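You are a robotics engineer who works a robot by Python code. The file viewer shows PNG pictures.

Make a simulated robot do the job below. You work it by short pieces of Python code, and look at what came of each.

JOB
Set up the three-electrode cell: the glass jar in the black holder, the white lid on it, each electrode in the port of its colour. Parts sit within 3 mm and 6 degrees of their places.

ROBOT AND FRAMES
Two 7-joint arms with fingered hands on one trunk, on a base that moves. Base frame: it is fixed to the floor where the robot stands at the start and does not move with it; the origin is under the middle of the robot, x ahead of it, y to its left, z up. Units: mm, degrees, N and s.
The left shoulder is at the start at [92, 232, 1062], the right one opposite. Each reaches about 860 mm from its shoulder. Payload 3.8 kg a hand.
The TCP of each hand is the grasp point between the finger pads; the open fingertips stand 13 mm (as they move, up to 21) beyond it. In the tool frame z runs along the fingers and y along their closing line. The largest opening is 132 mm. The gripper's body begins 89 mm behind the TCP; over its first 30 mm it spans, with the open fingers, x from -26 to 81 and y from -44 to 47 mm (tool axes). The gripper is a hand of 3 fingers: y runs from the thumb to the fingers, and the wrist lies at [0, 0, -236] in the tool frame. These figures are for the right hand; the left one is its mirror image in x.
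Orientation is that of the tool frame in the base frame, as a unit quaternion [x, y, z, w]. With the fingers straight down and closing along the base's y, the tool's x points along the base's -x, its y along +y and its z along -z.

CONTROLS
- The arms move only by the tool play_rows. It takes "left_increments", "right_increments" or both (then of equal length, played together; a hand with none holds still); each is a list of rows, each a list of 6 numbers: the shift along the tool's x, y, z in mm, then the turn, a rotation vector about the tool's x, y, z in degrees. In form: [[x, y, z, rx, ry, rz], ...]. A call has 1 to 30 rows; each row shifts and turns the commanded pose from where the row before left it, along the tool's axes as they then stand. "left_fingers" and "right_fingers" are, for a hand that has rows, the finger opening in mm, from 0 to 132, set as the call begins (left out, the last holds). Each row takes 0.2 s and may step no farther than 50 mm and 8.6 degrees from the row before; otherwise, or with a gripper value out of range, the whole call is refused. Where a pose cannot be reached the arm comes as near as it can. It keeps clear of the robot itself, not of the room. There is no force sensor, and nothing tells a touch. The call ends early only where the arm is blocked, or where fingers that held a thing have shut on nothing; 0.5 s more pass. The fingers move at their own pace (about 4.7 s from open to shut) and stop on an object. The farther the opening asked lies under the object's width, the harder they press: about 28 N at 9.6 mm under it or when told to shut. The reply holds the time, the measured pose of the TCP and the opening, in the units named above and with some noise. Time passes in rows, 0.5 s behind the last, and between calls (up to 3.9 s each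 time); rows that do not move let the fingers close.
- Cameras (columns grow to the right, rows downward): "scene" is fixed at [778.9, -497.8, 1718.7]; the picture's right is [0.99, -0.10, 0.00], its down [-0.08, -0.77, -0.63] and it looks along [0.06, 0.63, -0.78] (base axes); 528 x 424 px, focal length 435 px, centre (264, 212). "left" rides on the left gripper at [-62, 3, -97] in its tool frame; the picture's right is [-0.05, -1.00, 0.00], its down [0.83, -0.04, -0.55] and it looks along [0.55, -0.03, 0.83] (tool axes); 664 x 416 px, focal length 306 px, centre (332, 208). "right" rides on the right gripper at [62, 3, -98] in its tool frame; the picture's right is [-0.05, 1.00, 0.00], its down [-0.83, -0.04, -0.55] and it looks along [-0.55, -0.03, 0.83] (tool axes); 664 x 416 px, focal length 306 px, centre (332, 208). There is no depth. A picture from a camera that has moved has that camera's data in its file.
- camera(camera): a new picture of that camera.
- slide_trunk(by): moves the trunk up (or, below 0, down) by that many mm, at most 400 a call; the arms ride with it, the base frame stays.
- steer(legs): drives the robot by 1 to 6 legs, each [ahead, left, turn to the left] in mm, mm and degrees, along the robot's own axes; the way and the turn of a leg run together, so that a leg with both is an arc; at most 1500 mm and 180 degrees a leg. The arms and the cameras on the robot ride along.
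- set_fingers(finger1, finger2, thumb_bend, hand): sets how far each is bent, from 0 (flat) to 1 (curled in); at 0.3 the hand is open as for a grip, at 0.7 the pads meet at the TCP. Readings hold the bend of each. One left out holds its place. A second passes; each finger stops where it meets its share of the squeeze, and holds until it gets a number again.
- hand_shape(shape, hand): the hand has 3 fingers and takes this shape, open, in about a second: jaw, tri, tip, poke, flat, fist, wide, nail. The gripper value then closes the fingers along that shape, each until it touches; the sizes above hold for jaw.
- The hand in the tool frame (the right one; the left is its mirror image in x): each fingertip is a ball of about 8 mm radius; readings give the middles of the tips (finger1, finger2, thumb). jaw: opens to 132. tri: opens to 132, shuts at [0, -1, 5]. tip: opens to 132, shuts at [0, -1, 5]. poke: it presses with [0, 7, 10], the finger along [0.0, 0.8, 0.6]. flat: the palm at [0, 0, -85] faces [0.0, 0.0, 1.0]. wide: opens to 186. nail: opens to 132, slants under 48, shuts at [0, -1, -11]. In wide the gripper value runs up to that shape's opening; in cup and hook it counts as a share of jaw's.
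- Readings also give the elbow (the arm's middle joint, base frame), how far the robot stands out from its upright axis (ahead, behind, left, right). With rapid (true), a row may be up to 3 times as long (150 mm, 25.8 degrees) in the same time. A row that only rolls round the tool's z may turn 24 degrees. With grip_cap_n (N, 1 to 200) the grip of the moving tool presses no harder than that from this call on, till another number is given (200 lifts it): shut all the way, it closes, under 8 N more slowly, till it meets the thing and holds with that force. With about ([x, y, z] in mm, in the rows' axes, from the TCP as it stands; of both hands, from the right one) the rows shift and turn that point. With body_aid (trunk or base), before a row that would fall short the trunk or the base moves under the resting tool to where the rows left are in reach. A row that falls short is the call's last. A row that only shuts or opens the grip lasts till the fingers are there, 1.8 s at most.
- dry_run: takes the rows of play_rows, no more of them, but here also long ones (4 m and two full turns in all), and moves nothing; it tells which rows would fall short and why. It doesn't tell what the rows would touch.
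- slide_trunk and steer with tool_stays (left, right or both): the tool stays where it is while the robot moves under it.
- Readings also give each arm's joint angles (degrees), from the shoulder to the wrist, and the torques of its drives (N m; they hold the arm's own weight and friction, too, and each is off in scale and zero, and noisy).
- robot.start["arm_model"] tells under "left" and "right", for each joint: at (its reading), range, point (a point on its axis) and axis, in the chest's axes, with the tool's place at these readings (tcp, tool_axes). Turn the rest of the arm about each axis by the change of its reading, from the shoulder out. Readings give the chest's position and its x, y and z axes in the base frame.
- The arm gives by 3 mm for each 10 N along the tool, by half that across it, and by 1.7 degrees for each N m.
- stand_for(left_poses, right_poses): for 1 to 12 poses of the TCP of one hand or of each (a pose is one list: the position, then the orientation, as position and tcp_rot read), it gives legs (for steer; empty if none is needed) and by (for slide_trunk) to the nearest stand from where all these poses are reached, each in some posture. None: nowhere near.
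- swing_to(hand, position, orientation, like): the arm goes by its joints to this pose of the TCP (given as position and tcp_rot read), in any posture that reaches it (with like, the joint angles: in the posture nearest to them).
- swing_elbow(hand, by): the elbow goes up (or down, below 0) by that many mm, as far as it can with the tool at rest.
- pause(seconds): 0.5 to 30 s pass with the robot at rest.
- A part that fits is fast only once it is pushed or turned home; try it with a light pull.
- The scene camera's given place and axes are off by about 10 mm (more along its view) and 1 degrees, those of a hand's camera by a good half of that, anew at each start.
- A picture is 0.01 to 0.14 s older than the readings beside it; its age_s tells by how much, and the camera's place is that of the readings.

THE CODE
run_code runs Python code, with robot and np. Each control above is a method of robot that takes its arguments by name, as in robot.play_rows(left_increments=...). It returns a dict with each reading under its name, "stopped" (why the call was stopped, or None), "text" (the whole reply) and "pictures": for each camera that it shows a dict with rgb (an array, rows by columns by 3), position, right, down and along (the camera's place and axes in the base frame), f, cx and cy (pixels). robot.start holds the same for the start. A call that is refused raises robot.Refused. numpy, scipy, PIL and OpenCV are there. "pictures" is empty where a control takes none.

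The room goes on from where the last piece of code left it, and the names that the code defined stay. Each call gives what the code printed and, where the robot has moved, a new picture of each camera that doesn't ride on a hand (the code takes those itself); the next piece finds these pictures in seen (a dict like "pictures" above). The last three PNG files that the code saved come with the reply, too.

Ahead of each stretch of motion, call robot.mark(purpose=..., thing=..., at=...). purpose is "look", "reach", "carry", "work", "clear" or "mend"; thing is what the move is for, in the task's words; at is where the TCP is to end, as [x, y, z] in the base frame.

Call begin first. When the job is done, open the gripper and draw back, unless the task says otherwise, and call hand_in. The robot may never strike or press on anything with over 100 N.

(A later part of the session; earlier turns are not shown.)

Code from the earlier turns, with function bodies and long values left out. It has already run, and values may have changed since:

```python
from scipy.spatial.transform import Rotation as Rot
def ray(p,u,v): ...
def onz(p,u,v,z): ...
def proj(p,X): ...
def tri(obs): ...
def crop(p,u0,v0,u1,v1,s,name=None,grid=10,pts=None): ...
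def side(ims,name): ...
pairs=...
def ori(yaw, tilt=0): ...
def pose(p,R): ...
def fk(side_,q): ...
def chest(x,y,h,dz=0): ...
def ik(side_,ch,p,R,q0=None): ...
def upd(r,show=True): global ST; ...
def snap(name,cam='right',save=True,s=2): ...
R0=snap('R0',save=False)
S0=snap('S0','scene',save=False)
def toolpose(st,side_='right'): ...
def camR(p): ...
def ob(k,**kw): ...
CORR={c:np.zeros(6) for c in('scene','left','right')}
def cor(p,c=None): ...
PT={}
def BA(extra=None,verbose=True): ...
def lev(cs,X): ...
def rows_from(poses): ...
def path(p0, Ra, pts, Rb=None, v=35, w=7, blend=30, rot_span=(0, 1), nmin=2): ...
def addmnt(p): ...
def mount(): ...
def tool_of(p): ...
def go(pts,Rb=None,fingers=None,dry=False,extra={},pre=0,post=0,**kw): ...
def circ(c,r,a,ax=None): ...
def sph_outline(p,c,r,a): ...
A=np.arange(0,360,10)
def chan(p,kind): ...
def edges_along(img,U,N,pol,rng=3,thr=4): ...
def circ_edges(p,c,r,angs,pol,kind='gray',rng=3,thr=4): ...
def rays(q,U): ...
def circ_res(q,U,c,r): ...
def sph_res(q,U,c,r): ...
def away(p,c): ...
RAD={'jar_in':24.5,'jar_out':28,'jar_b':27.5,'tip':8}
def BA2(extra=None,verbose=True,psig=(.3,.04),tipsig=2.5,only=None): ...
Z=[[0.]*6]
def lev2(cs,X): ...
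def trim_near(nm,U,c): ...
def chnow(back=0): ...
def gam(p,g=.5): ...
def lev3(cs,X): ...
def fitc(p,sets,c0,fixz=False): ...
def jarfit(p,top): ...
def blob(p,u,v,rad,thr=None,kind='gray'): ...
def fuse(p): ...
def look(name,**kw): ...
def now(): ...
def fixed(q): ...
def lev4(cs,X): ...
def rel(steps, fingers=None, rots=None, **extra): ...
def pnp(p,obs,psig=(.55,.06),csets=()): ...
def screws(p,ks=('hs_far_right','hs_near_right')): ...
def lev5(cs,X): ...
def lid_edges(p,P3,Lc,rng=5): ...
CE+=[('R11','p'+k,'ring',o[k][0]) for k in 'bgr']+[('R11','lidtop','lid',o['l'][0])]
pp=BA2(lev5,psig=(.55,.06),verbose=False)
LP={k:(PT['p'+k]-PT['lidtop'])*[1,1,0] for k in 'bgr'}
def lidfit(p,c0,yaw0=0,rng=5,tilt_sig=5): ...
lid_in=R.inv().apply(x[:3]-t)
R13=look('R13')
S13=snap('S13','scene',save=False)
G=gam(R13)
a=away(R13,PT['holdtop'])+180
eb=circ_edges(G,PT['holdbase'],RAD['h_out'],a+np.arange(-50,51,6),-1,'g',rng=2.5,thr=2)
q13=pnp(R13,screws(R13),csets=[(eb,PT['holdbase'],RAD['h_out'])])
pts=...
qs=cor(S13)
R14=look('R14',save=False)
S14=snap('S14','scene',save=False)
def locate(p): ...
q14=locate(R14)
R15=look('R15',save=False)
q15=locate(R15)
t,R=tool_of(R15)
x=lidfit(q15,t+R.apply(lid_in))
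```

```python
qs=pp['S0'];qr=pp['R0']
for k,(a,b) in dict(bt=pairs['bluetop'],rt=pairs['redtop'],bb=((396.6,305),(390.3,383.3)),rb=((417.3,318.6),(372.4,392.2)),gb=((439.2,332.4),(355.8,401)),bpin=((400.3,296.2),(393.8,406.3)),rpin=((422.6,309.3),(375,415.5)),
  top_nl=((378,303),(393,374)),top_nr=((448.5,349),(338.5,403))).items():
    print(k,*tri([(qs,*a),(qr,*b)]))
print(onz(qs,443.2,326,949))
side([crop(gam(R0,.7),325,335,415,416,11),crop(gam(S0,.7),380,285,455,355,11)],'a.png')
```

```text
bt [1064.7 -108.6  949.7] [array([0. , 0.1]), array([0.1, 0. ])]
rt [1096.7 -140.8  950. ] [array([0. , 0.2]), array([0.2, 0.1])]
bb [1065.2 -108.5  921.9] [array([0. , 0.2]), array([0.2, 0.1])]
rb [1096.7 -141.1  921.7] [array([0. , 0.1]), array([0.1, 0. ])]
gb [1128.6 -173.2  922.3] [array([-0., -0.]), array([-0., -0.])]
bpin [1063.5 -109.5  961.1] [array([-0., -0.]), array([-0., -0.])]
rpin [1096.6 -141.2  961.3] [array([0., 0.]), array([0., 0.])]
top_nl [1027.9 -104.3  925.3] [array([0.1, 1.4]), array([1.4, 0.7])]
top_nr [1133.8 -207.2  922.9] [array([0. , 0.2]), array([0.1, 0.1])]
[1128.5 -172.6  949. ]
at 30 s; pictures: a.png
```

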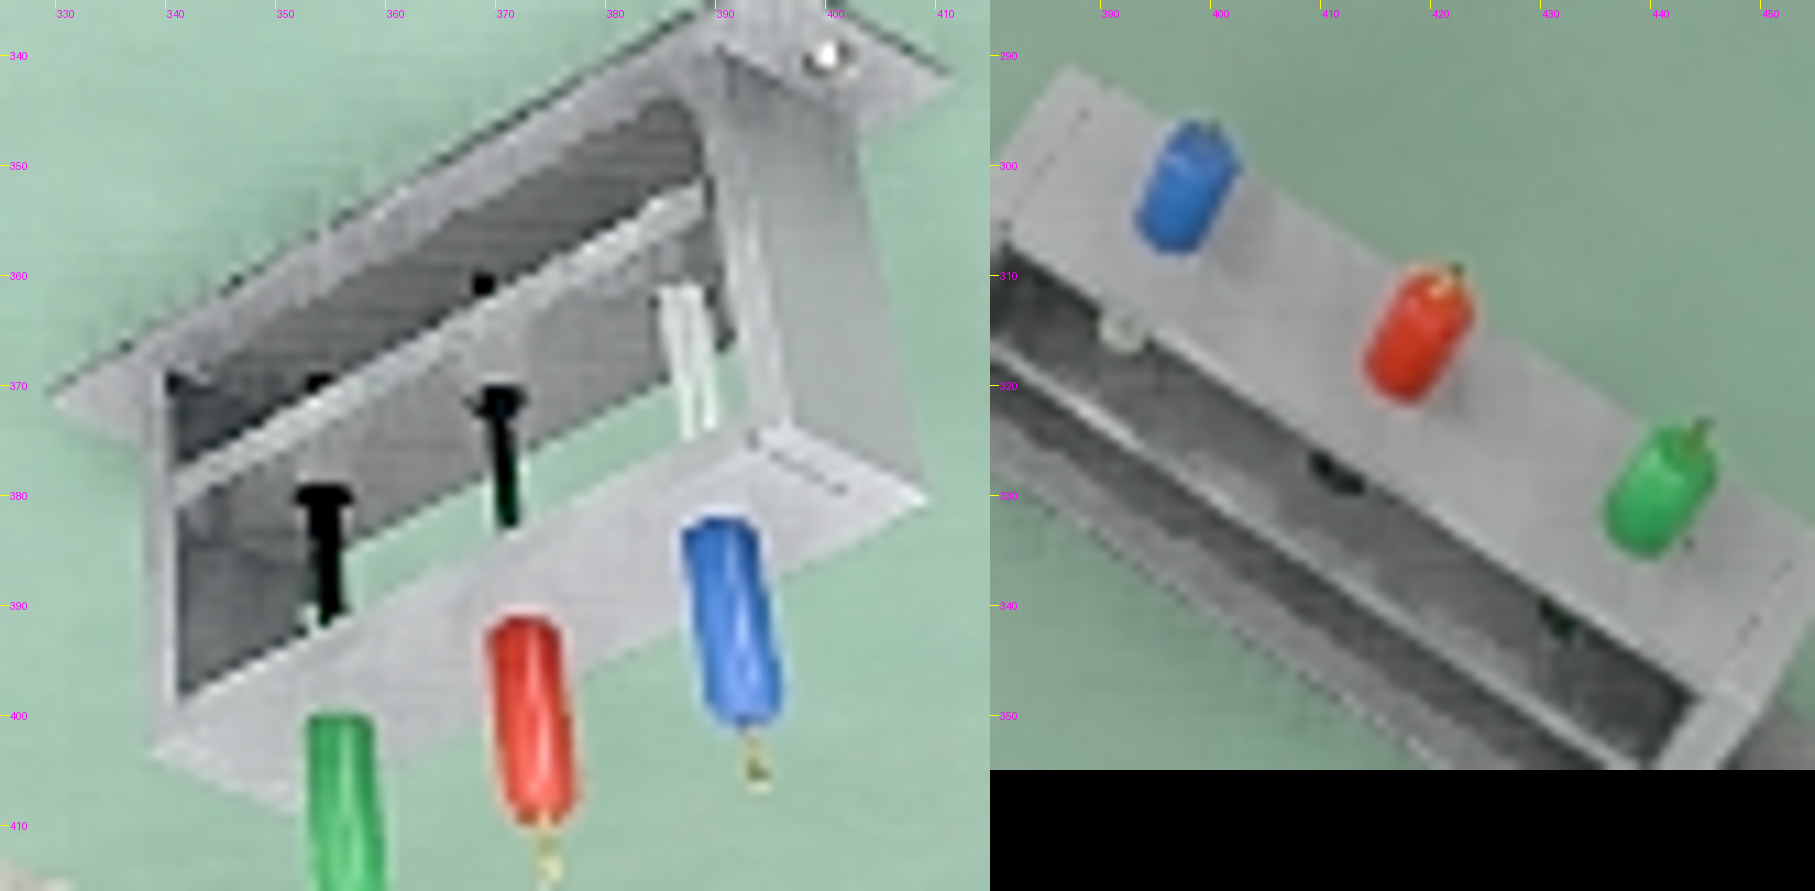

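```python
robot.mark(purpose='clear',thing='white lid',at=[899,3.5,980])
rel([[0,0,4],[0,0,3],[0,0,0],[0,0,0],[0,0,3],[0,0,12],[0,0,16],[0,0,9]],fingers=74)
R16=look('R16',save=False)
q16=locate(R16);LX=lidfit(q16,np.array([899,3,941.7]))
robot.mark(purpose='reach',thing='green electrode',at=[1130.8,-171,945])
go([[990,-60,1000],[1134,-174,1000],[1133,-173,982]],ori(135),fingers=34,blend=30)
R17=look('R17');S17=snap('S17','scene',save=False)
side([crop(R16,220,20,450,280,3),crop(S17,270,235,345,315,10)],'a.png')
```

```text
stopped None
  time 32.5
  right_position [898.6, 3.6, 977.9]
  right_tcp_rot [0.924, -0.382, -0.001, 0.0]
  right_grip_width 72.4
  right_fingertips [[11.4, 45.1, 5.2], [-11.9, 44.8, 5.1], [0.2, -45.1, 3.6]]
  right_bend [0.48, 0.48, 0.48]
  right_joint angles [103.6, 80.8, -72.4, 108.6, -77.7, 90.4, 63.8]
  right_joint torques [12.33, 5.29, 7.03, -1.73, 0.09, 0.16, 0.04]
  robot x, y, heading [419.2, -243.4, 57.6]
  chest position [430.7, -226.3, 1133.2]
R16 tool [898.7   4.1 979.1] [135.14, 0.1, 0.06] age 0.05
pnp [-0.06, -0.27, -0.61, 0.02, 0.0, -0.01] cost 1.6
lid [899.35, 3.22, 941.19] tilt [0.07, 0.11] yaw 0.56 rms 0.16
12 rows
stopped None
  time 35.4
  right_position [1131.5, -173.8, 982.0]
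  right_tcp_rot [0.923, -0.384, -0.002, 0.001]
  right_grip_width 34.4
  right_fingertips [[12.4, 24.3, 4.8], [-12.1, 24.0, 5.4], [0.4, -26.2, 4.0]]
  right_bend [0.6, 0.6, 0.59]
  right_joint angles [89.1, 103.1, -71.0, 81.9, -74.9, 89.1, 13.8]
  right_joint torques [8.86, 7.54, 6.9, -2.37, -0.1, -0.01, 0.1]
  robot x, y, heading [419.3, -243.4, 57.6]
  chest position [430.7, -226.4, 1133.2]
["right joints allow a turn about the tool's z of: [150.0, -180.0]"]
R17 tool [1131.6 -173.3  982.1] [134.77, 0.25, -0.0] age 0.028
at 35 s; pictures: scene, R17.png, a.png
```

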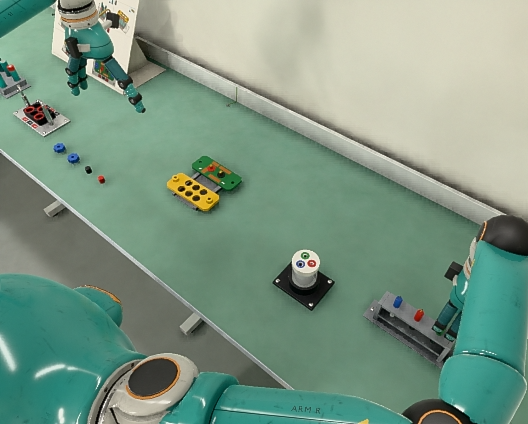

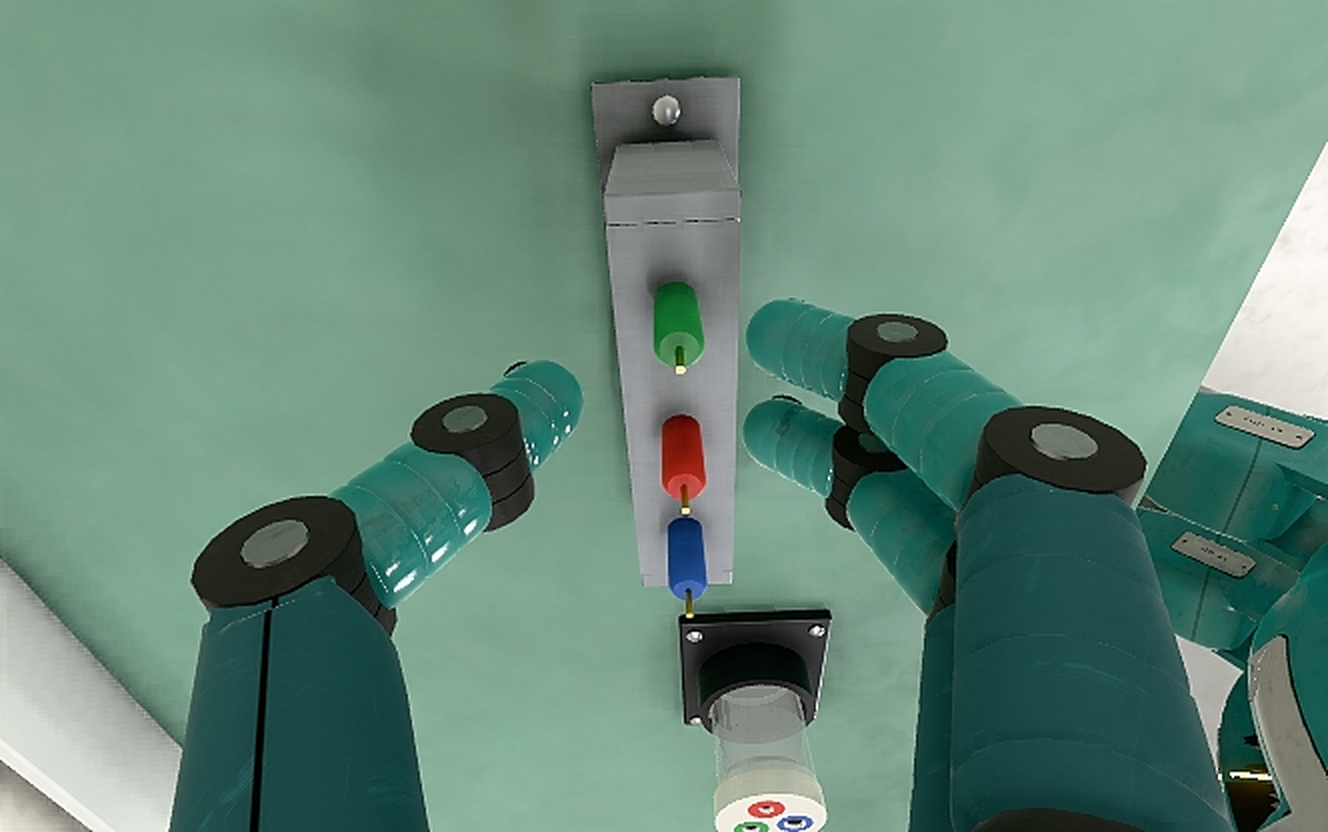

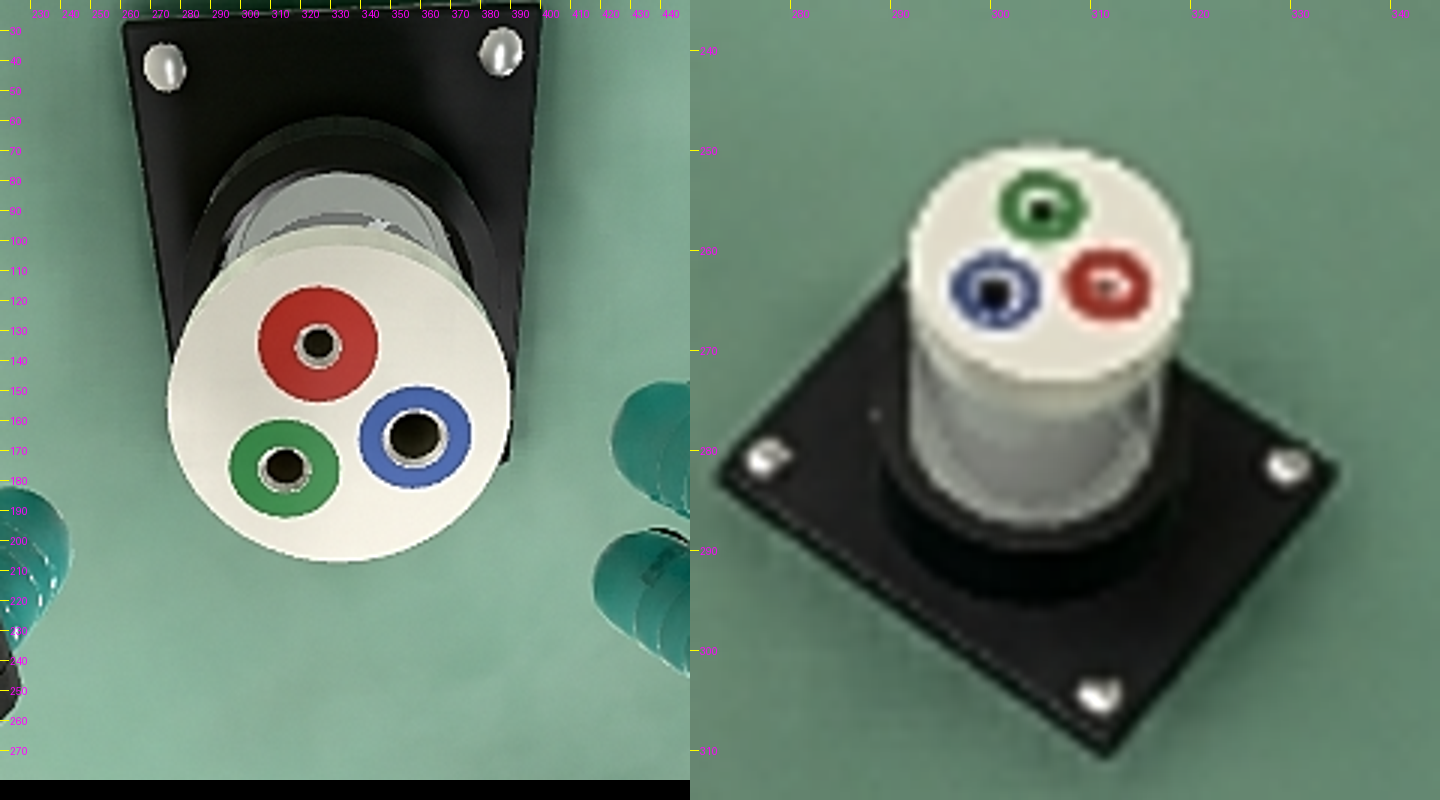

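```python
side([crop(gam(R17,.8),318,132,362,195,14),crop(gam(R17,.8),320,200,364,263,14),crop(gam(R17,.8),322,252,366,315,14)],'a.png')
q=cor(R17);pts=[proj(q,PT[k]) for k in PT]+[proj(q,LX[:3]+LP[k]) for k in 'bgr']
side([crop(R17,335,300,425,416,8,pts=pts),crop(R17,290,30,380,120,9,pts=pts)],'b.png')
```

```text
at 35 s; pictures: a.png, b.png
```

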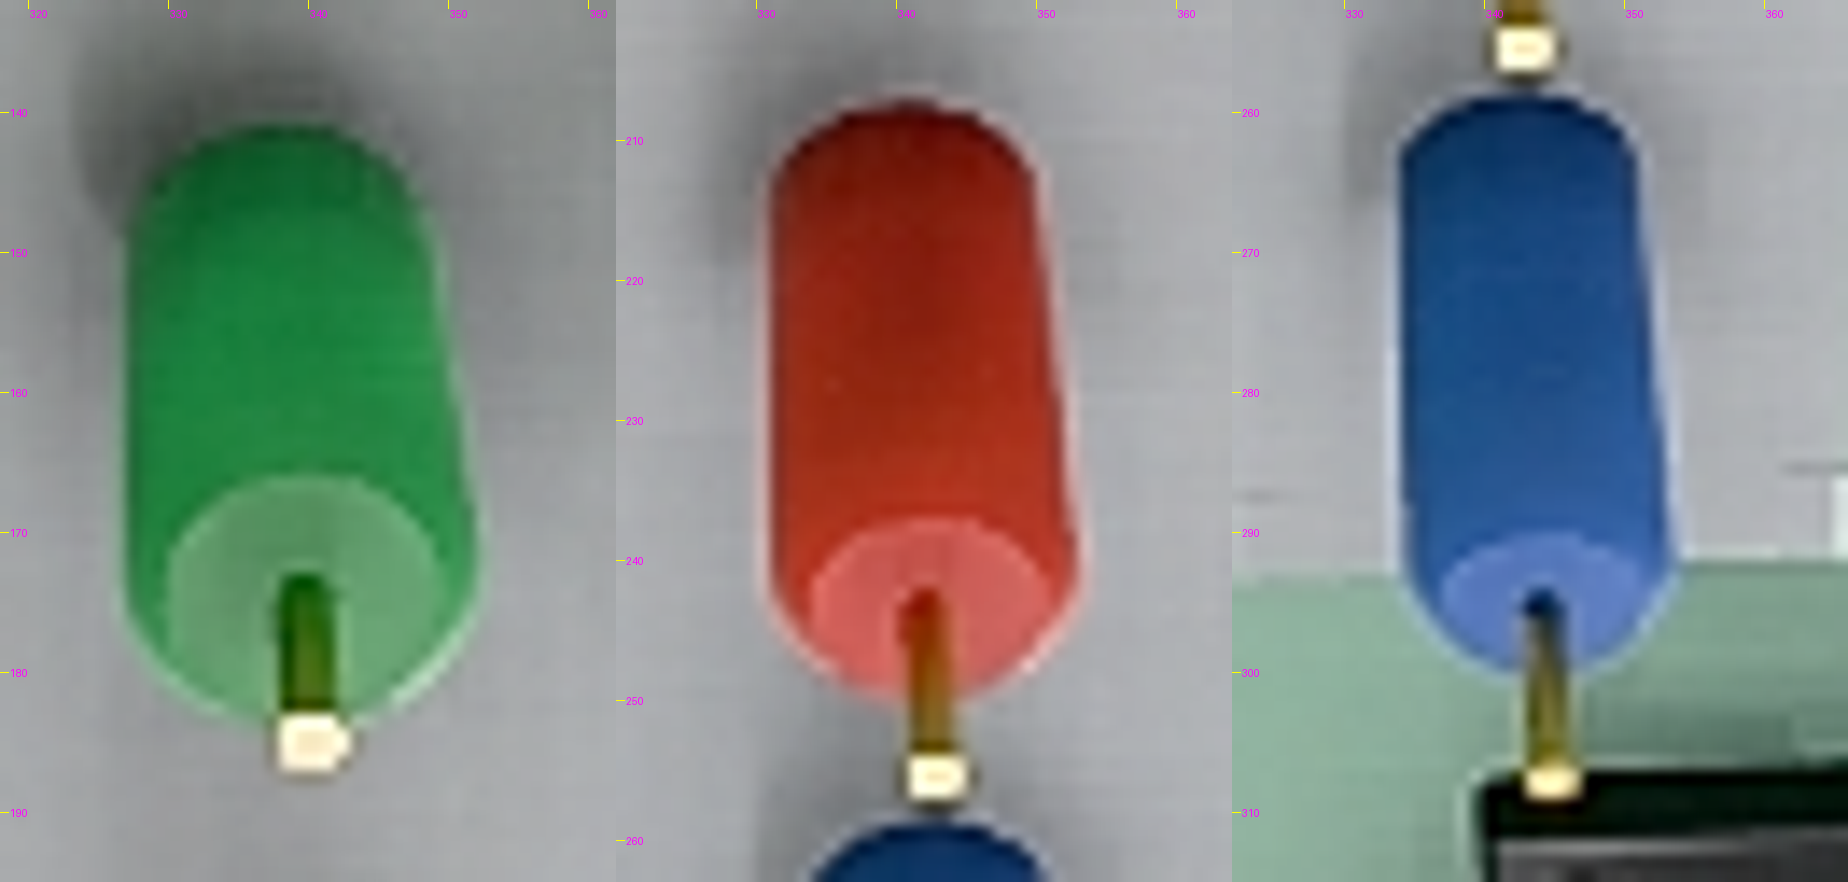

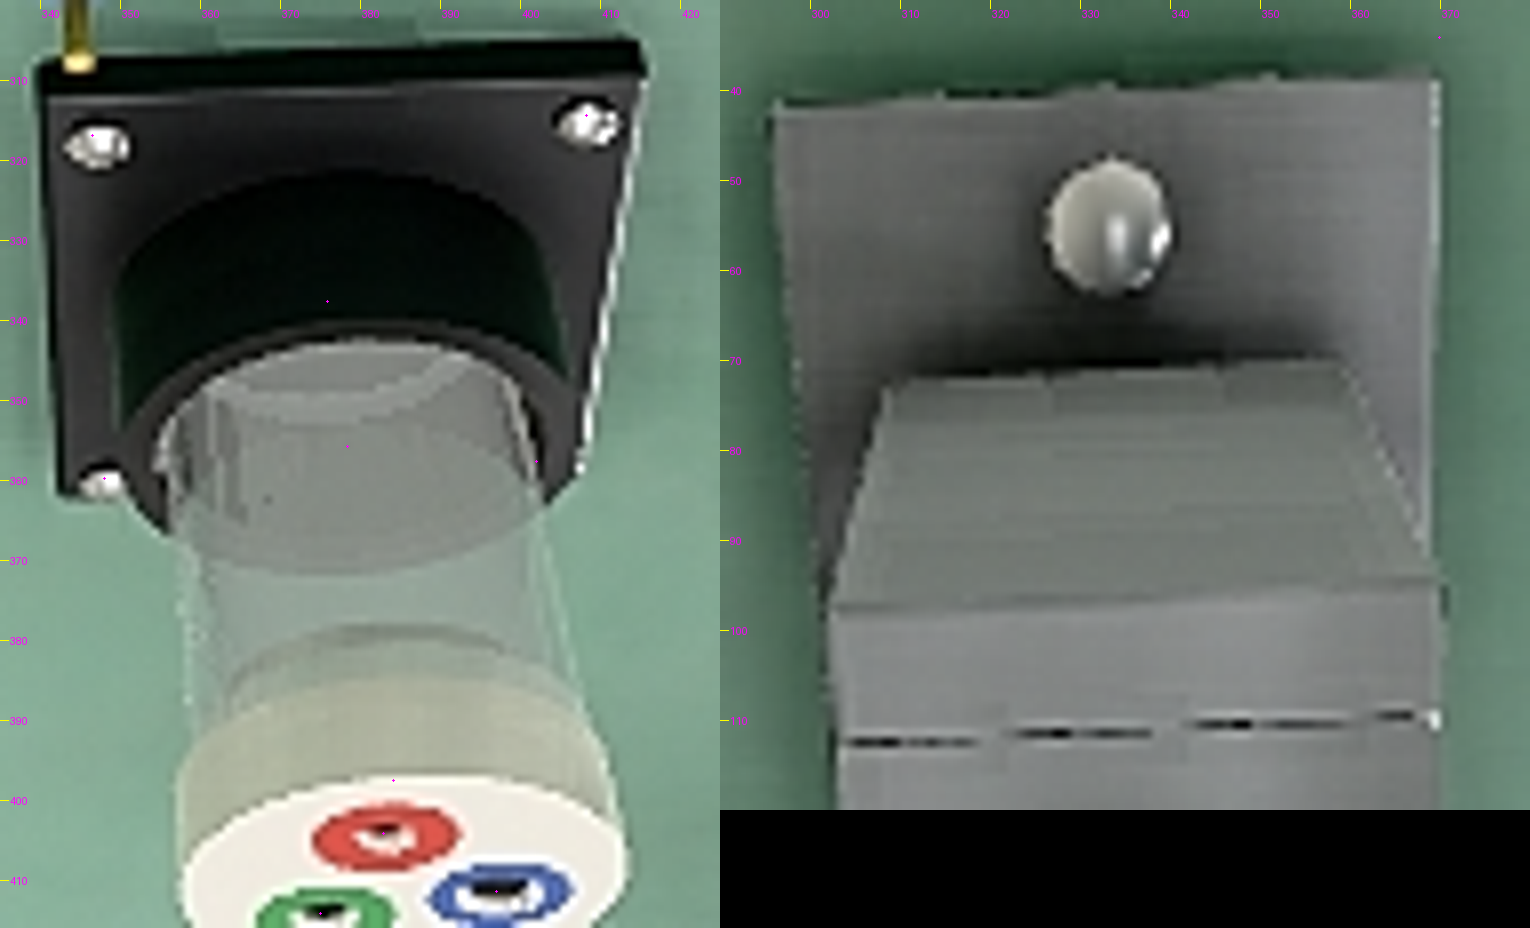

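```python
ob('hs_far_right',R17=(347.3,318.2));ob('hs_near_right',R17=(408.6,315.5));ob('hs_far_left',R17=(347.9,360.4))
for k,uv in screws(R16).items(): ob(k,R16=uv)
for k,uv in screws(R13).items(): ob(k,R13=uv)
ob('gholeR',R13=(245.2,385.8));ob('gminus',R13=(261.6,393.3));ob('yR',R13=(315.3,394.4));ob('gpad1',R13=(267,404.2));ob('gpad2',R13=(235.8,404.7))
ob('rackscrew2',S0=(448.3,359.2),R17=(333.2,55.3));ob('rackbase_nr',R17=(369.7,38.8));ob('rackbase_fr',R17=(296,41.5),S0=(457.3,352.5))
ob('racktop_nr',R17=(370,94),S0=(448.5,349),R0=(338.5,403));ob('racktop_fr',R17=(302.2,97.5),S0=(458,335.5))
ob('e_bt',S0=pairs['bluetop'][0],R0=pairs['bluetop'][1],R17=(344.3,294.9));ob('e_rt',S0=pairs['redtop'][0],R0=pairs['redtop'][1],R17=(342.2,243.5));ob('e_gt',S0=(443.2,326),R17=(339.8,174.6))
ob('e_bp',R0=(393.8,406.3),R17=(344.9,307.8));ob('e_rp',S0=(422.6,309.3),R0=(375,415.5),R17=(342.9,255.4));ob('e_gp',S0=(445,323.5),R17=(340.3,185))
ob('qr',R17=(383.2,404.5),S17=(311.8,263.4));ob('qb',R17=(397.6,411.6),S17=(300.6,264));ob('qg',S17=(305.2,255.6),R17=(375.6,414.6))
o=lid_edges(q16,{k:LX[:3]+LP[k] for k in 'bgr'},LX[:3])
for k in 'bgr': PT['q'+k]=LX[:3]+LP[k];CE.append(('R16','q'+k,'ring',o[k][0]))
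RAD['head']=6.3
for k,c,ch_ in(('g',[1128.6,-173.2,921.5],'r'),('r',[1096.7,-141.1,921.5],'b'),('b',[1065.2,-108.5,921.5],'r')):
    c=np.array(c);a=away(R17,c)+180
    for it in range(2):
        e=circ_edges(R17,c,6.3,a+np.arange(-84,85,12),+1,ch_,rng=3);c,_=fitc(R17,[(e,6.3)],c,True)
    PT['e_'+k+'b']=c;CE.append(('R17','e_'+k+'b','head',e))
def lev6(cs,X):
    r=[lev5(cs,X)]
    for g in(['qr','qb','qg'],['e_bt','e_rt','e_gt'],['e_bp','e_rp','e_gp'],['e_bb','e_rb','e_gb','racktop_nr','racktop_fr','racktopfl']):
        z=np.array([X[k][2] for k in g]);r.append((z-z.mean())/.2)
    for k in 'bgr': r.append((X['e_'+k+'b']-X['e_'+k+'t'])[:2]/.3)
    return np.concatenate(r)
pp=BA2(lev6,psig=(.55,.06),only=('jar2','hold','q','e_','rack'))
```

```text
scene [-5.13, -1.68, 9.41, 0.59, -0.85, 0.6] +- [2.83, 2.63, 1.4, 0.14, 0.15, 0.1]
left [-1.55, 3.39, 7.31, -0.12, 0.25, 0.25] +- [1.32, 2.06, 1.35, 0.29, 0.15, 0.13]
right [-1.4, -0.78, -8.51, -0.37, 0.38, 0.13] +- [0.33, 0.46, 0.81, 0.06, 0.06, 0.06]
cost 110.1 {'jar_in': 23.92, 'jar_out': 27.16, 'jar_b': 27.02, 'tip': 8.12, 'h_in': 29.27, 'h_out': 34.88, 'lid': 29.0, 'ring': 9.68, 'cb': 5.72, 'cg': 4.76, 'cr': 3.79, 'head': 6.3}
rackscrew [1033.7  -79.9  855. ] [1.2 0.9 1.6] {'S0': [-0.0, 0.0], 'R0': [0.0, 0.0]}
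racktopfl [1055.2  -74.5  922. ] [0.9 0.8 1.1] {'S0': [0.0, -0.1], 'R0': [-0.1, -0.1]}
rackbase_nl [1010.7  -91.3  853.3] [1.  0.8 1.3] {'S0': [-0.1, 0.2], 'R0': [0.1, 0.2]}
rackbase_nr [1143.7 -225.6  853.4] [0.6 0.6 1.3] {'S0': [-0.3, -0.5], 'R0': [0.5, -0.1], 'R17': [0.1, -0.3]}
rackscrew2 [1155.4 -202.   855.2] [0.6 0.6 2.1] {'S0': [-0.1, -0.2], 'R17': [0.0, -0.1]}
rackbase_fr [1179.3 -191.3  853.4] [0.6 0.7 2.4] {'R17': [-0.0, 0.1], 'S0': [0.2, 0.3]}
racktop_nr [1135.7 -207.2  921.9] [0.6 0.5 1.1] {'R17': [0.0, 0.2], 'S0': [1.4, 0.3], 'R0': [0.0, 0.1]}
racktop_fr [1160.9 -182.6  922. ] [0.6 0.6 1.1] {'R17': [0.0, -0.0], 'S0': [0.0, -0.1]}
e_bt [1063.3 -108.7  950.3] [0.5 0.5 1. ] {'S0': [-0.2, -0.0], 'R0': [0.0, 0.2], 'R17': [-0.1, 0.1]}
e_rt [1095.  -140.7  950.4] [0.5 0.5 1. ] {'S0': [-0.3, 0.1], 'R0': [0.1, -0.0], 'R17': [-0.0, -0.0]}
e_gt [1126.7 -172.9  950.4] [0.5 0.5 1. ] {'S0': [-0.1, -0.1], 'R17': [-0.2, -0.1]}
e_bp [1063.8 -109.2  961.1] [0.6 0.6 1. ] {'R0': [0.0, 0.2], 'R17': [0.0, 0.0]}
e_rp [1095.5 -141.2  961.2] [0.6 0.6 1. ] {'S0': [-0.1, 0.1], 'R0': [-0.1, -0.2], 'R17': [-0.1, 0.0]}
e_gp [1126.8 -173.   961.2] [0.5 0.5 1. ] {'S0': [-0.0, -0.1], 'R17': [0.0, -0.0]}
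qr [910.1  -4.2 940.6] [0.4 0.4 1. ] {'R17': [-0.1, 0.1], 'S17': [-0.0, 0.1]}
qb [886.7  -3.  940.6] [0.4 0.4 1. ] {'R17': [-0.2, 0.1], 'S17': [0.0, 0.0]}
qg [899.5  16.6 940.6] [0.4 0.5 1. ] {'S17': [-0.0, 0.1], 'R17': [-0.1, -0.0]}
holdtop [898.3   2.1 882.6] [0.3 0.4 1. ] {}
holdbase [898.3   2.  858.8] [0.4 0.4 1.5] {}
jar2 [898.3   2.5 928.9] [0.4 0.5 1.1] {}
e_gb [1127.  -172.7  922. ] [0.5 0.5 1.1] {}
e_rb [1094.9 -140.6  922. ] [0.5 0.5 1.1] {}
e_bb [1063.3 -108.6  922. ] [0.5 0.5 1.1] {}
[('R1', 'jar_in', 25, 0.18), ('R1', 'jar_out', 21, 0.19), ('R2', 'jar_in', 24, 0.17), ('R2', 'jar_out', 21, 0.2), ('R2', 'jar_b', 16, 0.14), ('R3', 'jar_in', 24, 0.16), ('R3', 'jar_out', 21, 0.21), ('R3', 'jar_b', 16, 0.12), ('R6', 'h_in', 16, 0.33), ('R6', 'h_out', 17, 0.12), ('R0', 'h_out', 24, 0.16), ('R7', 'h_out', 3, 0.29), ('R7', 'h_in', 3, 0.12), ('R6', 'h_out', 3, 0.23), ('R6', 'h_in', 2, 0.4), ('R10', 'ring', 24, 0.17), ('R10', 'cb', 18, 0.27), ('R10', 'ring', 24, 0.15), ('R10', 'cg', 18, 0.26), ('R10', 'ring', 24, 0.15), ('R10', 'cr', 18, 0.18), ('R10', 'lid', 43, 0.45), ('R10', 'lid', 13, 0.1), ('R9', 'jar_out', 19, 0.26), ('R9', 'jar_in', 21, 0.2), ('R11', 'ring', 30, 0.16), ('R11', 'ring', 30, 0.16), ('R11', 'ring', 30, 0.19), ('R11', 'lid', 25, 0.18), ('R16', 'ring', 30, 0.17), ('R16', 'ring', 30, 0.17), ('R16', 'ring', 30, 0.13), ('R17', 'head', 7, 0.1), ('R17', 'head', 15, 0.17), ('R17', 'head', 15, 0.7)]
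{'L0': [-0.01, 0.25, 0.06, -0.02, 0.0, -0.01], 'L1': [-0.02, -0.19, -0.03, 0.02, 0.0, 0.02], 'R0': [0.55, 0.94, -0.06, -0.08, 0.09, 0.01], 'R1': [-0.17, -0.27, -0.22, 0.02, -0.01, -0.01], 'R10': [0.27, -0.19, -0.08, -0.0, 0.01, 0.01], 'R11': [0.27, 0.17, -0.02, -0.01, 0.0, -0.0], 'R13': [0.05, 0.41, -0.09, -0.03, 0.02, -0.04], 'R16': [0.12, -0.21, -0.18, 0.01, 0.0, -0.01], 'R17': [-0.15, -0.49, -0.11, 0.02, -0.01, 0.03], 'R2': [-0.19, -0.46, 0.05, 0.0, 0.0, 0.0], 'R3': [0.39, 0.56, 0.11, 0.0, -0.0, -0.01], 'R6': [0.6, 0.06, 0.51, 0.01, -0.01, 0.04], 'R7': [-0.33, -0.56, -0.16, 0.03, -0.01, 0.0], 'R9': [-0.1, 0.39, 0.43, -0.01, -0.03, 0.01]}
at 35 s; pictures: none, as the robot has not moved
```

```python
def tool_fix(q):
    c=CORR['right'];M2=np.array([q['right'],q['down'],q['along']]).T;M=M2@Rot.from_rotvec(np.radians(c[3:])).as_matrix().T
    return tool_of(dict(position=q['position']-M@c[:3],right=M[:,0],down=M[:,1],along=M[:,2]))
def gofrom(q,pts,Rb=None,fingers=None,extra={},pre=0,**kw):
    p0,Ra=tool_fix(q);rows=[[0.]*6]*pre+rows_from(path(p0,Ra,pts,Rb,**kw));print(len(rows),'rows from',p0)
    a=dict(right_increments=rows,**extra)
    if fingers is not None:a['right_fingers']=fingers
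    r=upd(robot.play_rows(**a))
    tail=[x for x in r['text'].split('\n') if not x.startswith(('left_','right_','time','trunk','robot x','stands','chest','right joints'))]
    if tail: print(tail)
    return r
E=(PT['e_gt']+PT['e_gb'])/2;tg=np.r_[E[:2],945]-ori(135).apply([.3,3,0]);print(tg)
robot.mark(purpose='reach',thing='green electrode',at=[float(v) for v in tg])
gofrom(pp['R17'],[tg+[0,0,20],tg],ori(135),fingers=20,v=15,blend=10)
R18=look('R18',save=False)
q=cor(R18);pts=[proj(q,PT[k]) for k in PT]
crop(R18,240,30,450,340,3,'a.png',pts=pts)
```

```text
[1128.8 -170.5  945. ]
4 rows from [1132.1 -173.5  981.9]
stopped None
  time 36.7
  right_position [1130.3, -171.0, 946.0]
  right_tcp_rot [0.925, -0.381, 0.003, 0.0]
  right_grip_width 21.0
  right_fingertips [[12.2, 15.9, 5.2], [-12.0, 17.6, 5.5], [-0.1, -16.4, 3.0]]
  right_bend [0.65, 0.65, 0.64]
  right_joint angles [85.3, 102.7, -72.5, 84.4, -75.2, 83.2, 14.6]
  right_joint torques [9.02, 8.47, 6.86, -2.3, -0.02, 0.08, 0.06]
  robot x, y, heading [419.3, -243.4, 57.6]
  chest position [430.7, -226.4, 1133.2]
R18 tool [1129.9 -170.6  945.6] [135.16, -0.26, -0.11] age 0.042
at 37 s; pictures: scene, a.png
```

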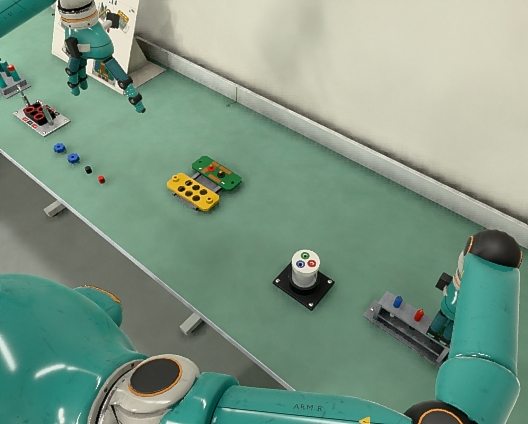

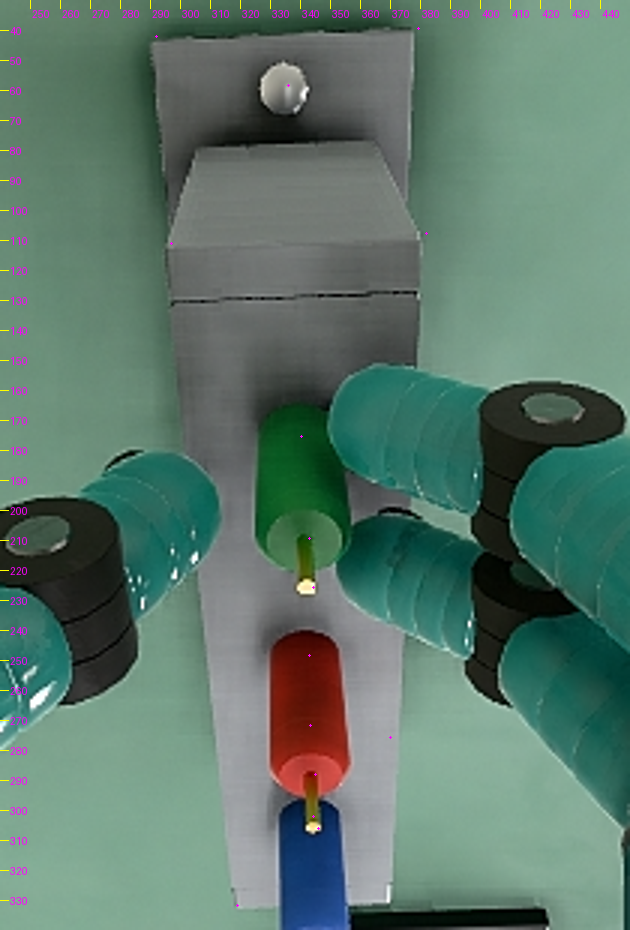

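```python
q18=pnp(R18,{'rackscrew2':blob(R18,334.5,59,11),'e_gp':blob(R18,342,225.5,4.5,thr=220),'e_rp':blob(R18,344.2,305.6,4,thr=200),'racktop_nr':(380,109),'racktop_fr':(295.7,112.7)})
t,R=tool_fix(q18);print(t);e=R.inv().apply(np.r_[E[:2],941]-t);print('electrode in tool',e)
pts=[]
for c in t+R.apply(R18['st']['right_fingertips']): pts+=list(sph_outline(q18,c,8,A))
pts+=list(proj(q18,circ(np.r_[E[:2],941],6.3,A)))
im=crop(R18,260,140,410,250,6,pts=pts)
assert abs(e[0])<1.6 and abs(e[1]-3)<1.5
upd(robot.play_rows(right_increments=Z,right_fingers=0,grip_cap_n=6))
R19=look('R19',save=False)
side([im,crop(R19,260,140,410,250,6)],'a.png')
```

```text
pnp [0.73, -0.19, -0.65, -0.03, 0.0, 0.0] cost 9.0
[1129.7 -171.4  946.1]
electrode in tool [-1.1  3.   5. ]
stopped None
  time 38.1
  right_position [1130.2, -171.1, 945.9]
  right_tcp_rot [0.925, -0.381, 0.003, 0.0]
  right_grip_width 3.8
  right_fingertips [[11.8, 7.3, 5.4], [-11.8, 9.9, 4.7], [0.1, -9.5, 3.0]]
  right_bend [0.71, 0.69, 0.69]
  right_joint angles [85.3, 102.8, -72.5, 84.4, -75.2, 83.2, 14.6]
  right_joint torques [8.46, 8.46, 6.87, -2.24, -0.04, 0.06, 0.07]
  robot x, y, heading [419.2, -243.4, 57.6]
  chest position [430.6, -226.4, 1133.2]
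R19 tool [1129.9 -170.7  945.5] [135.17, -0.26, -0.1] age 0.022
at 38 s; pictures: scene, a.png
```

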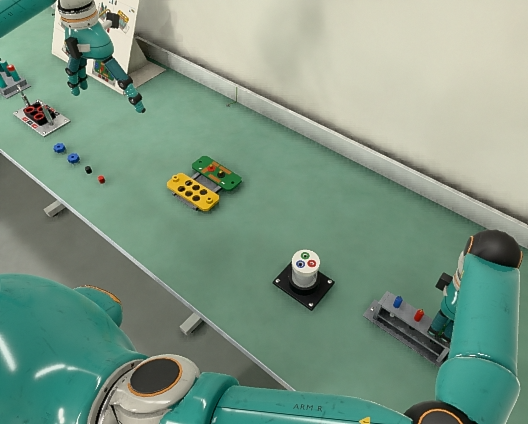

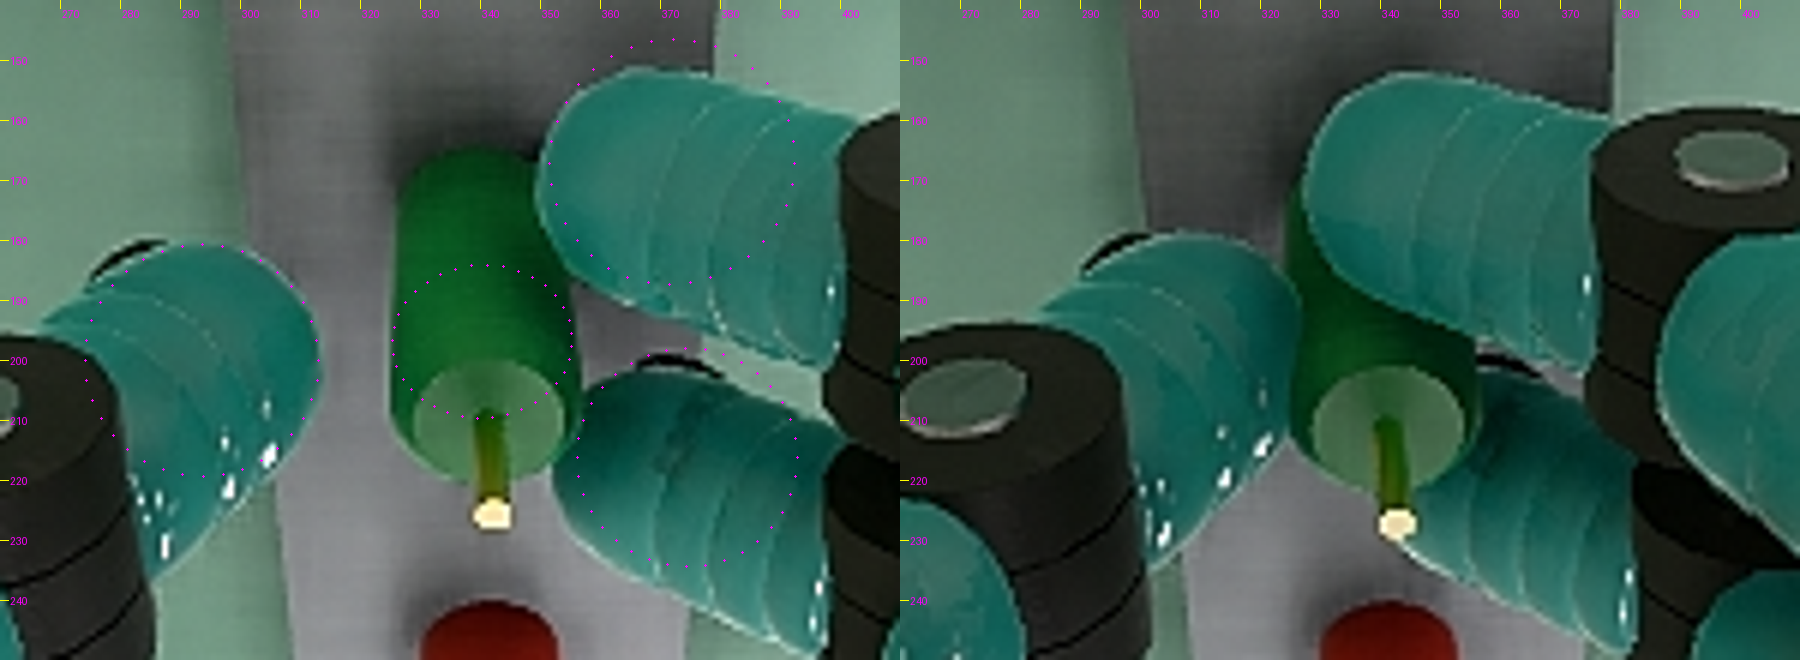

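```python
robot.mark(purpose='carry',thing='green electrode',at=[902,18,965])
rel([[0,0,d] for d in (3,7,10,12,12,12,10,6)])
R20=look('R20',save=False);S20=snap('S20','scene',save=False)
side([crop(R20,260,80,410,250,5),crop(gam(S20,.8),390,250,490,370,7)],'a.png')
```

```text
stopped None
  time 40.2
  right_position [1129.7, -171.1, 1018.3]
  right_tcp_rot [0.925, -0.381, 0.003, 0.0]
  right_grip_width 3.8
  right_fingertips [[11.8, 7.3, 5.4], [-11.8, 9.9, 4.7], [0.1, -9.5, 3.0]]
  right_bend [0.71, 0.69, 0.69]
  right_joint angles [91.2, 102.8, -66.8, 80.8, -76.2, 95.1, 14.0]
  right_joint torques [8.89, 7.44, 6.77, -1.98, -0.04, 0.11, 0.06]
  robot x, y, heading [419.2, -243.4, 57.6]
  chest position [430.7, -226.4, 1133.2]
R20 tool [1129.3 -170.8 1018.1] [135.23, -0.31, -0.16] age 0.035
at 40 s; pictures: scene, a.png
```

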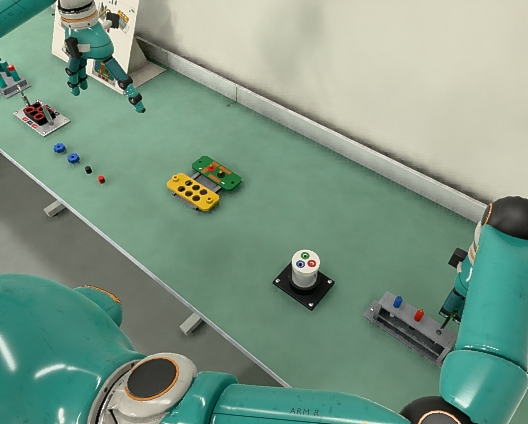

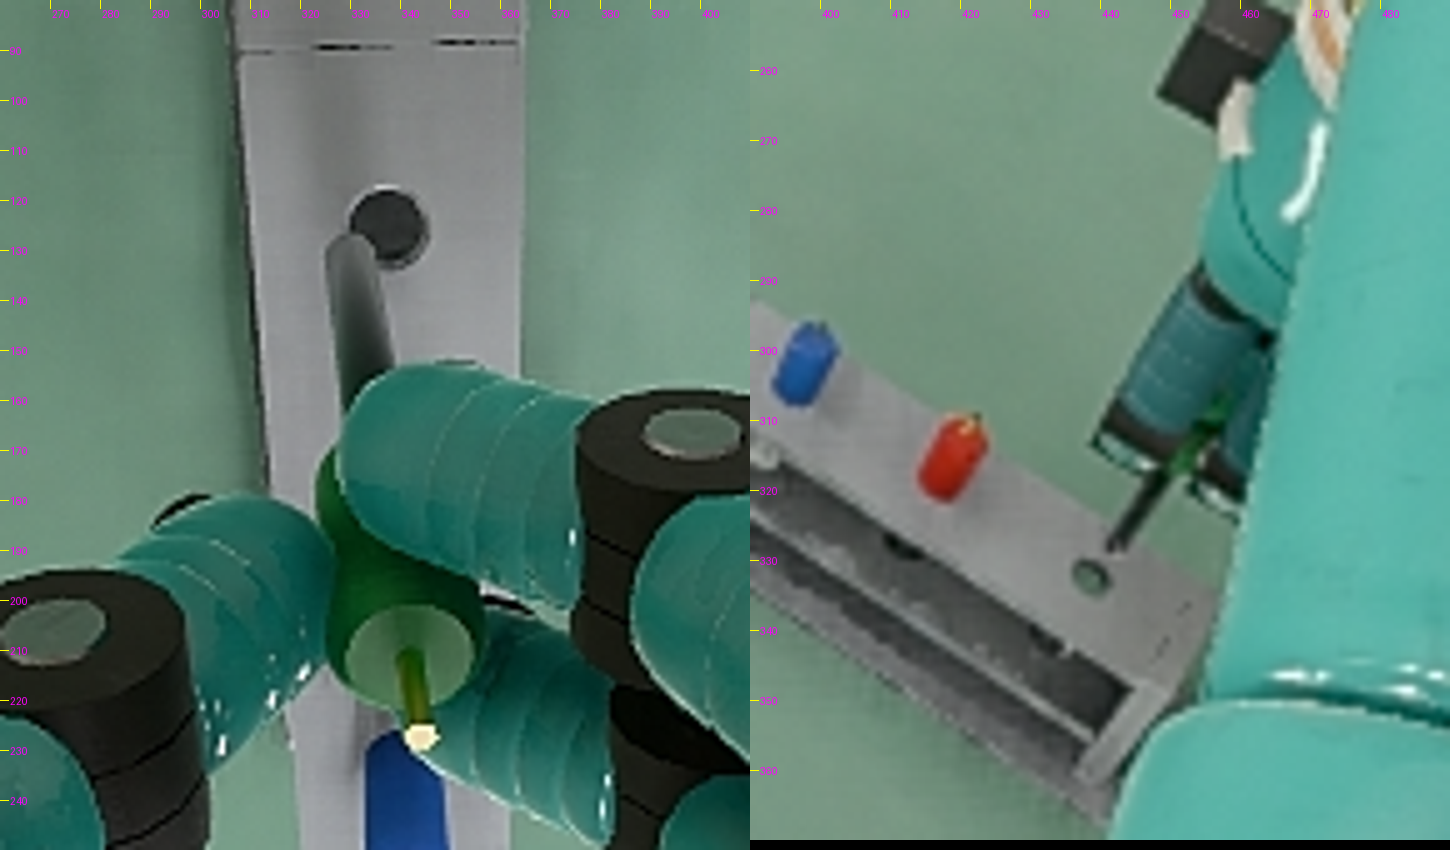

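```python
q=cor(R20);pts=[proj(q,PT[k]) for k in PT]
side([crop(R20,316,112,352,166,16),crop(gam(R20,.7),318,186,362,236,16),crop(gam(S20,.8),430,305,462,340,18)],'a.png')
crop(R20,270,10,420,400,3,'b.png',pts=pts)
```

```text
at 40 s; pictures: a.png, b.png
```

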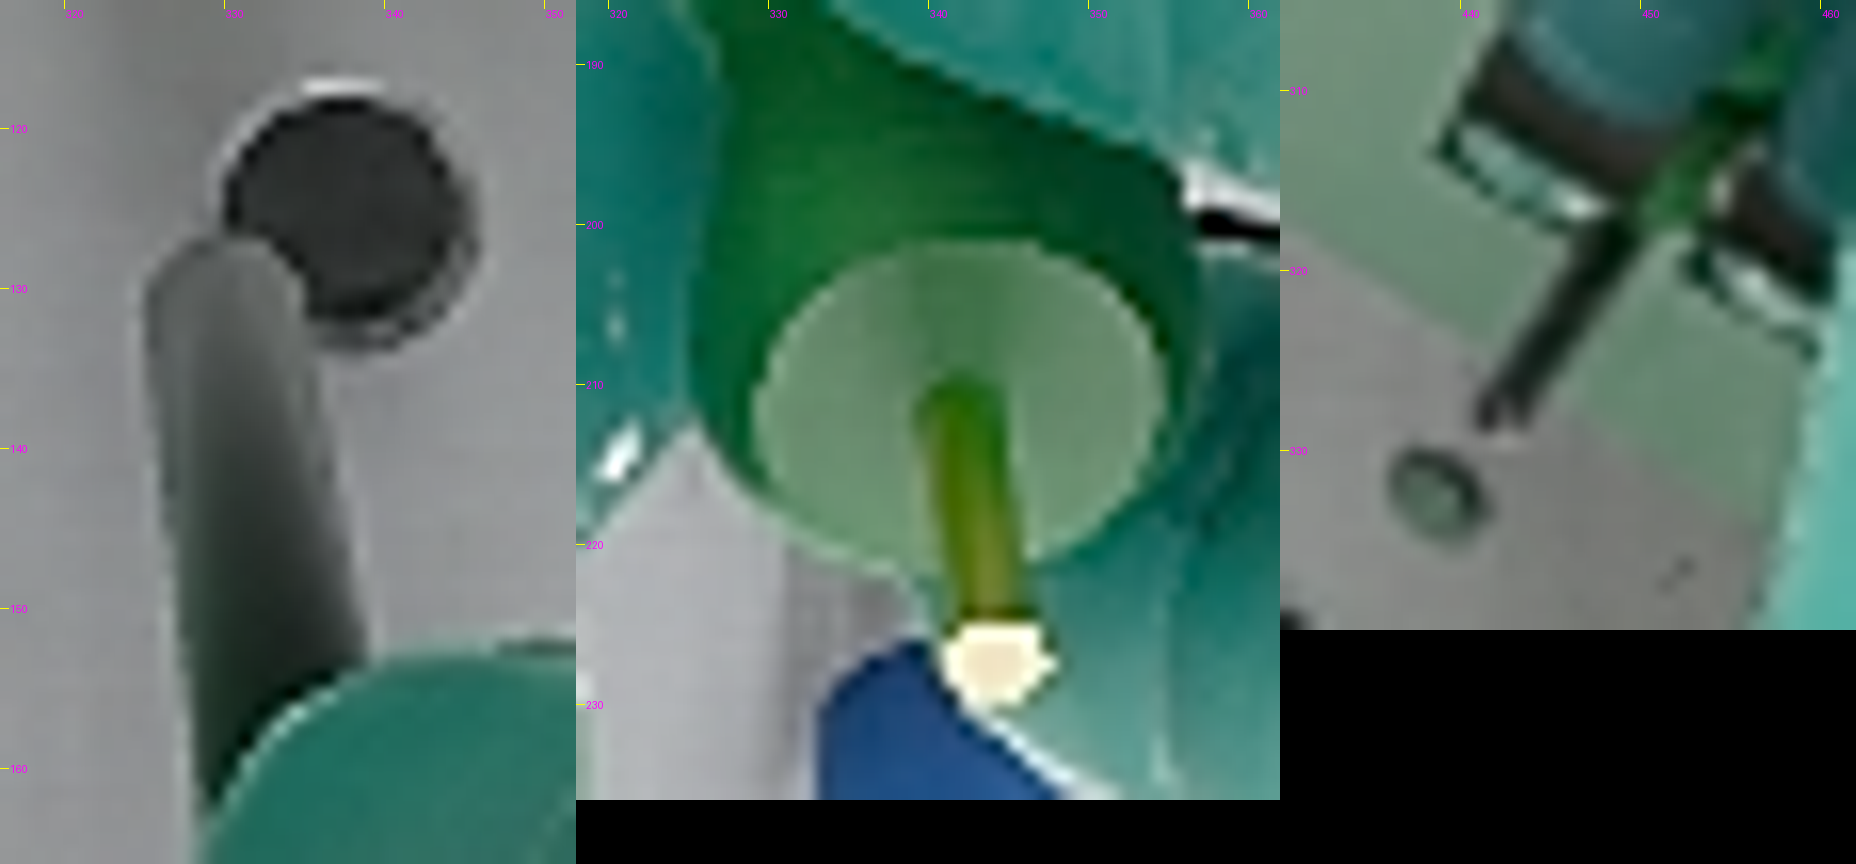

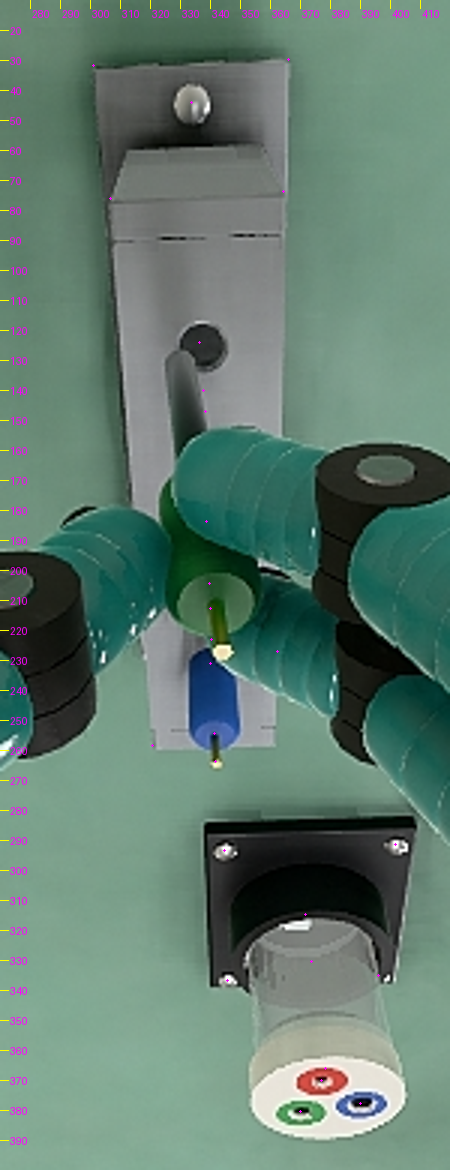

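```python
q20=pnp(R20,{'rackscrew2':blob(R20,333.7,44.5,9),'e_gb':(337.7,125.6),'e_bp':blob(R20,342.2,264.3,3,thr=190),'racktop_nr':(365,75),'racktop_fr':(306.7,77.3),**screws(R20),'qr':(377.3,370.2),'qg':(370.2,380.5),'qb':(390.3,377.8)})
t,R=tool_fix(q20);print(t)
qs=cor(S20);print('hole in scene',proj(qs,PT['e_gb']),'seen (438.6,332.5)')
print('tip',*tri([(q20,330,131.5),(qs,442.5,328.3)]))
for k,uv in(('e_gb',(354,369.7)),('e_rb',(369,360.6))):
    zs=np.arange(850,880,.25);U=proj(pp['R0'],np.array([np.r_[PT[k][:2],z] for z in zs]));print(k,'L',922-zs[np.argmin(abs(U[:,1]-uv[1]))])
zt_=950.4+(t[2]-946.0)
T=onz(q20,342,211.3,zt_);Pn=onz(q20,344.2,227.3,zt_+10.8);print('top',T,R.inv().apply(T-t),'pin',R.inv().apply(Pn-t))
for L in(58,60,62):
    tip=onz(q20,330,131.5,zt_-28.3-L);print(L,tip,R.inv().apply(tip-t),np.degrees(R.inv().apply(tip-T)[:2]/(L+28.3)),proj(qs,tip))
print('shaft dia',np.linalg.norm(onz(q20,325,131.5,934)-onz(q20,335.1,131.5,934)),'top dia',np.linalg.norm(onz(q20,329,211.3,zt_)-onz(q20,354.9,211.3,zt_)))
for k,(a_,b_) in dict(g=((317.2,211.5),(329,211.5)),b=((355,202.7),(371,202.7)),r=((329.2,177),(338.4,177))).items(): print(k,'port dia',np.linalg.norm(onz(pp['R10'],*a_,871)-onz(pp['R10'],*b_,871)))
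```

```text
pnp [-0.18, -0.89, -0.12, -0.07, -0.02, 0.0] cost 17.9
[1129.9 -171.1 1017.8]
hole in scene [438.8 332.3] seen (438.6,332.5)
tip [1130.9 -170.5  935.1] [array([ 0.4, -0.8]), array([-0.1, -0.3])]
e_gb L 60.5
e_rb L 61.5
top [1126.4 -172.2 1022.2] [-1.8  3.3 -4.4] pin [ -1.4   3.7 -15.2]
58 [1131.  -170.1  935.9] [-0.3 -1.2 81.9] [ 1. -3.] [442.5 327.7]
60 [1130.5 -169.6  933.9] [-1.1 -1.2 83.9] [ 0.5 -2.9] [441.8 327.9]
62 [1130.  -169.1  931.9] [-1.8 -1.3 85.9] [-0.  -2.9] [441.1 328.1]
shaft dia 6.403075795708508 top dia 10.25745973217601
g port dia 6.785027049472725
b port dia 9.041317040302143
r port dia 4.915901605051143
at 40 s; pictures: none, as the robot has not moved
```

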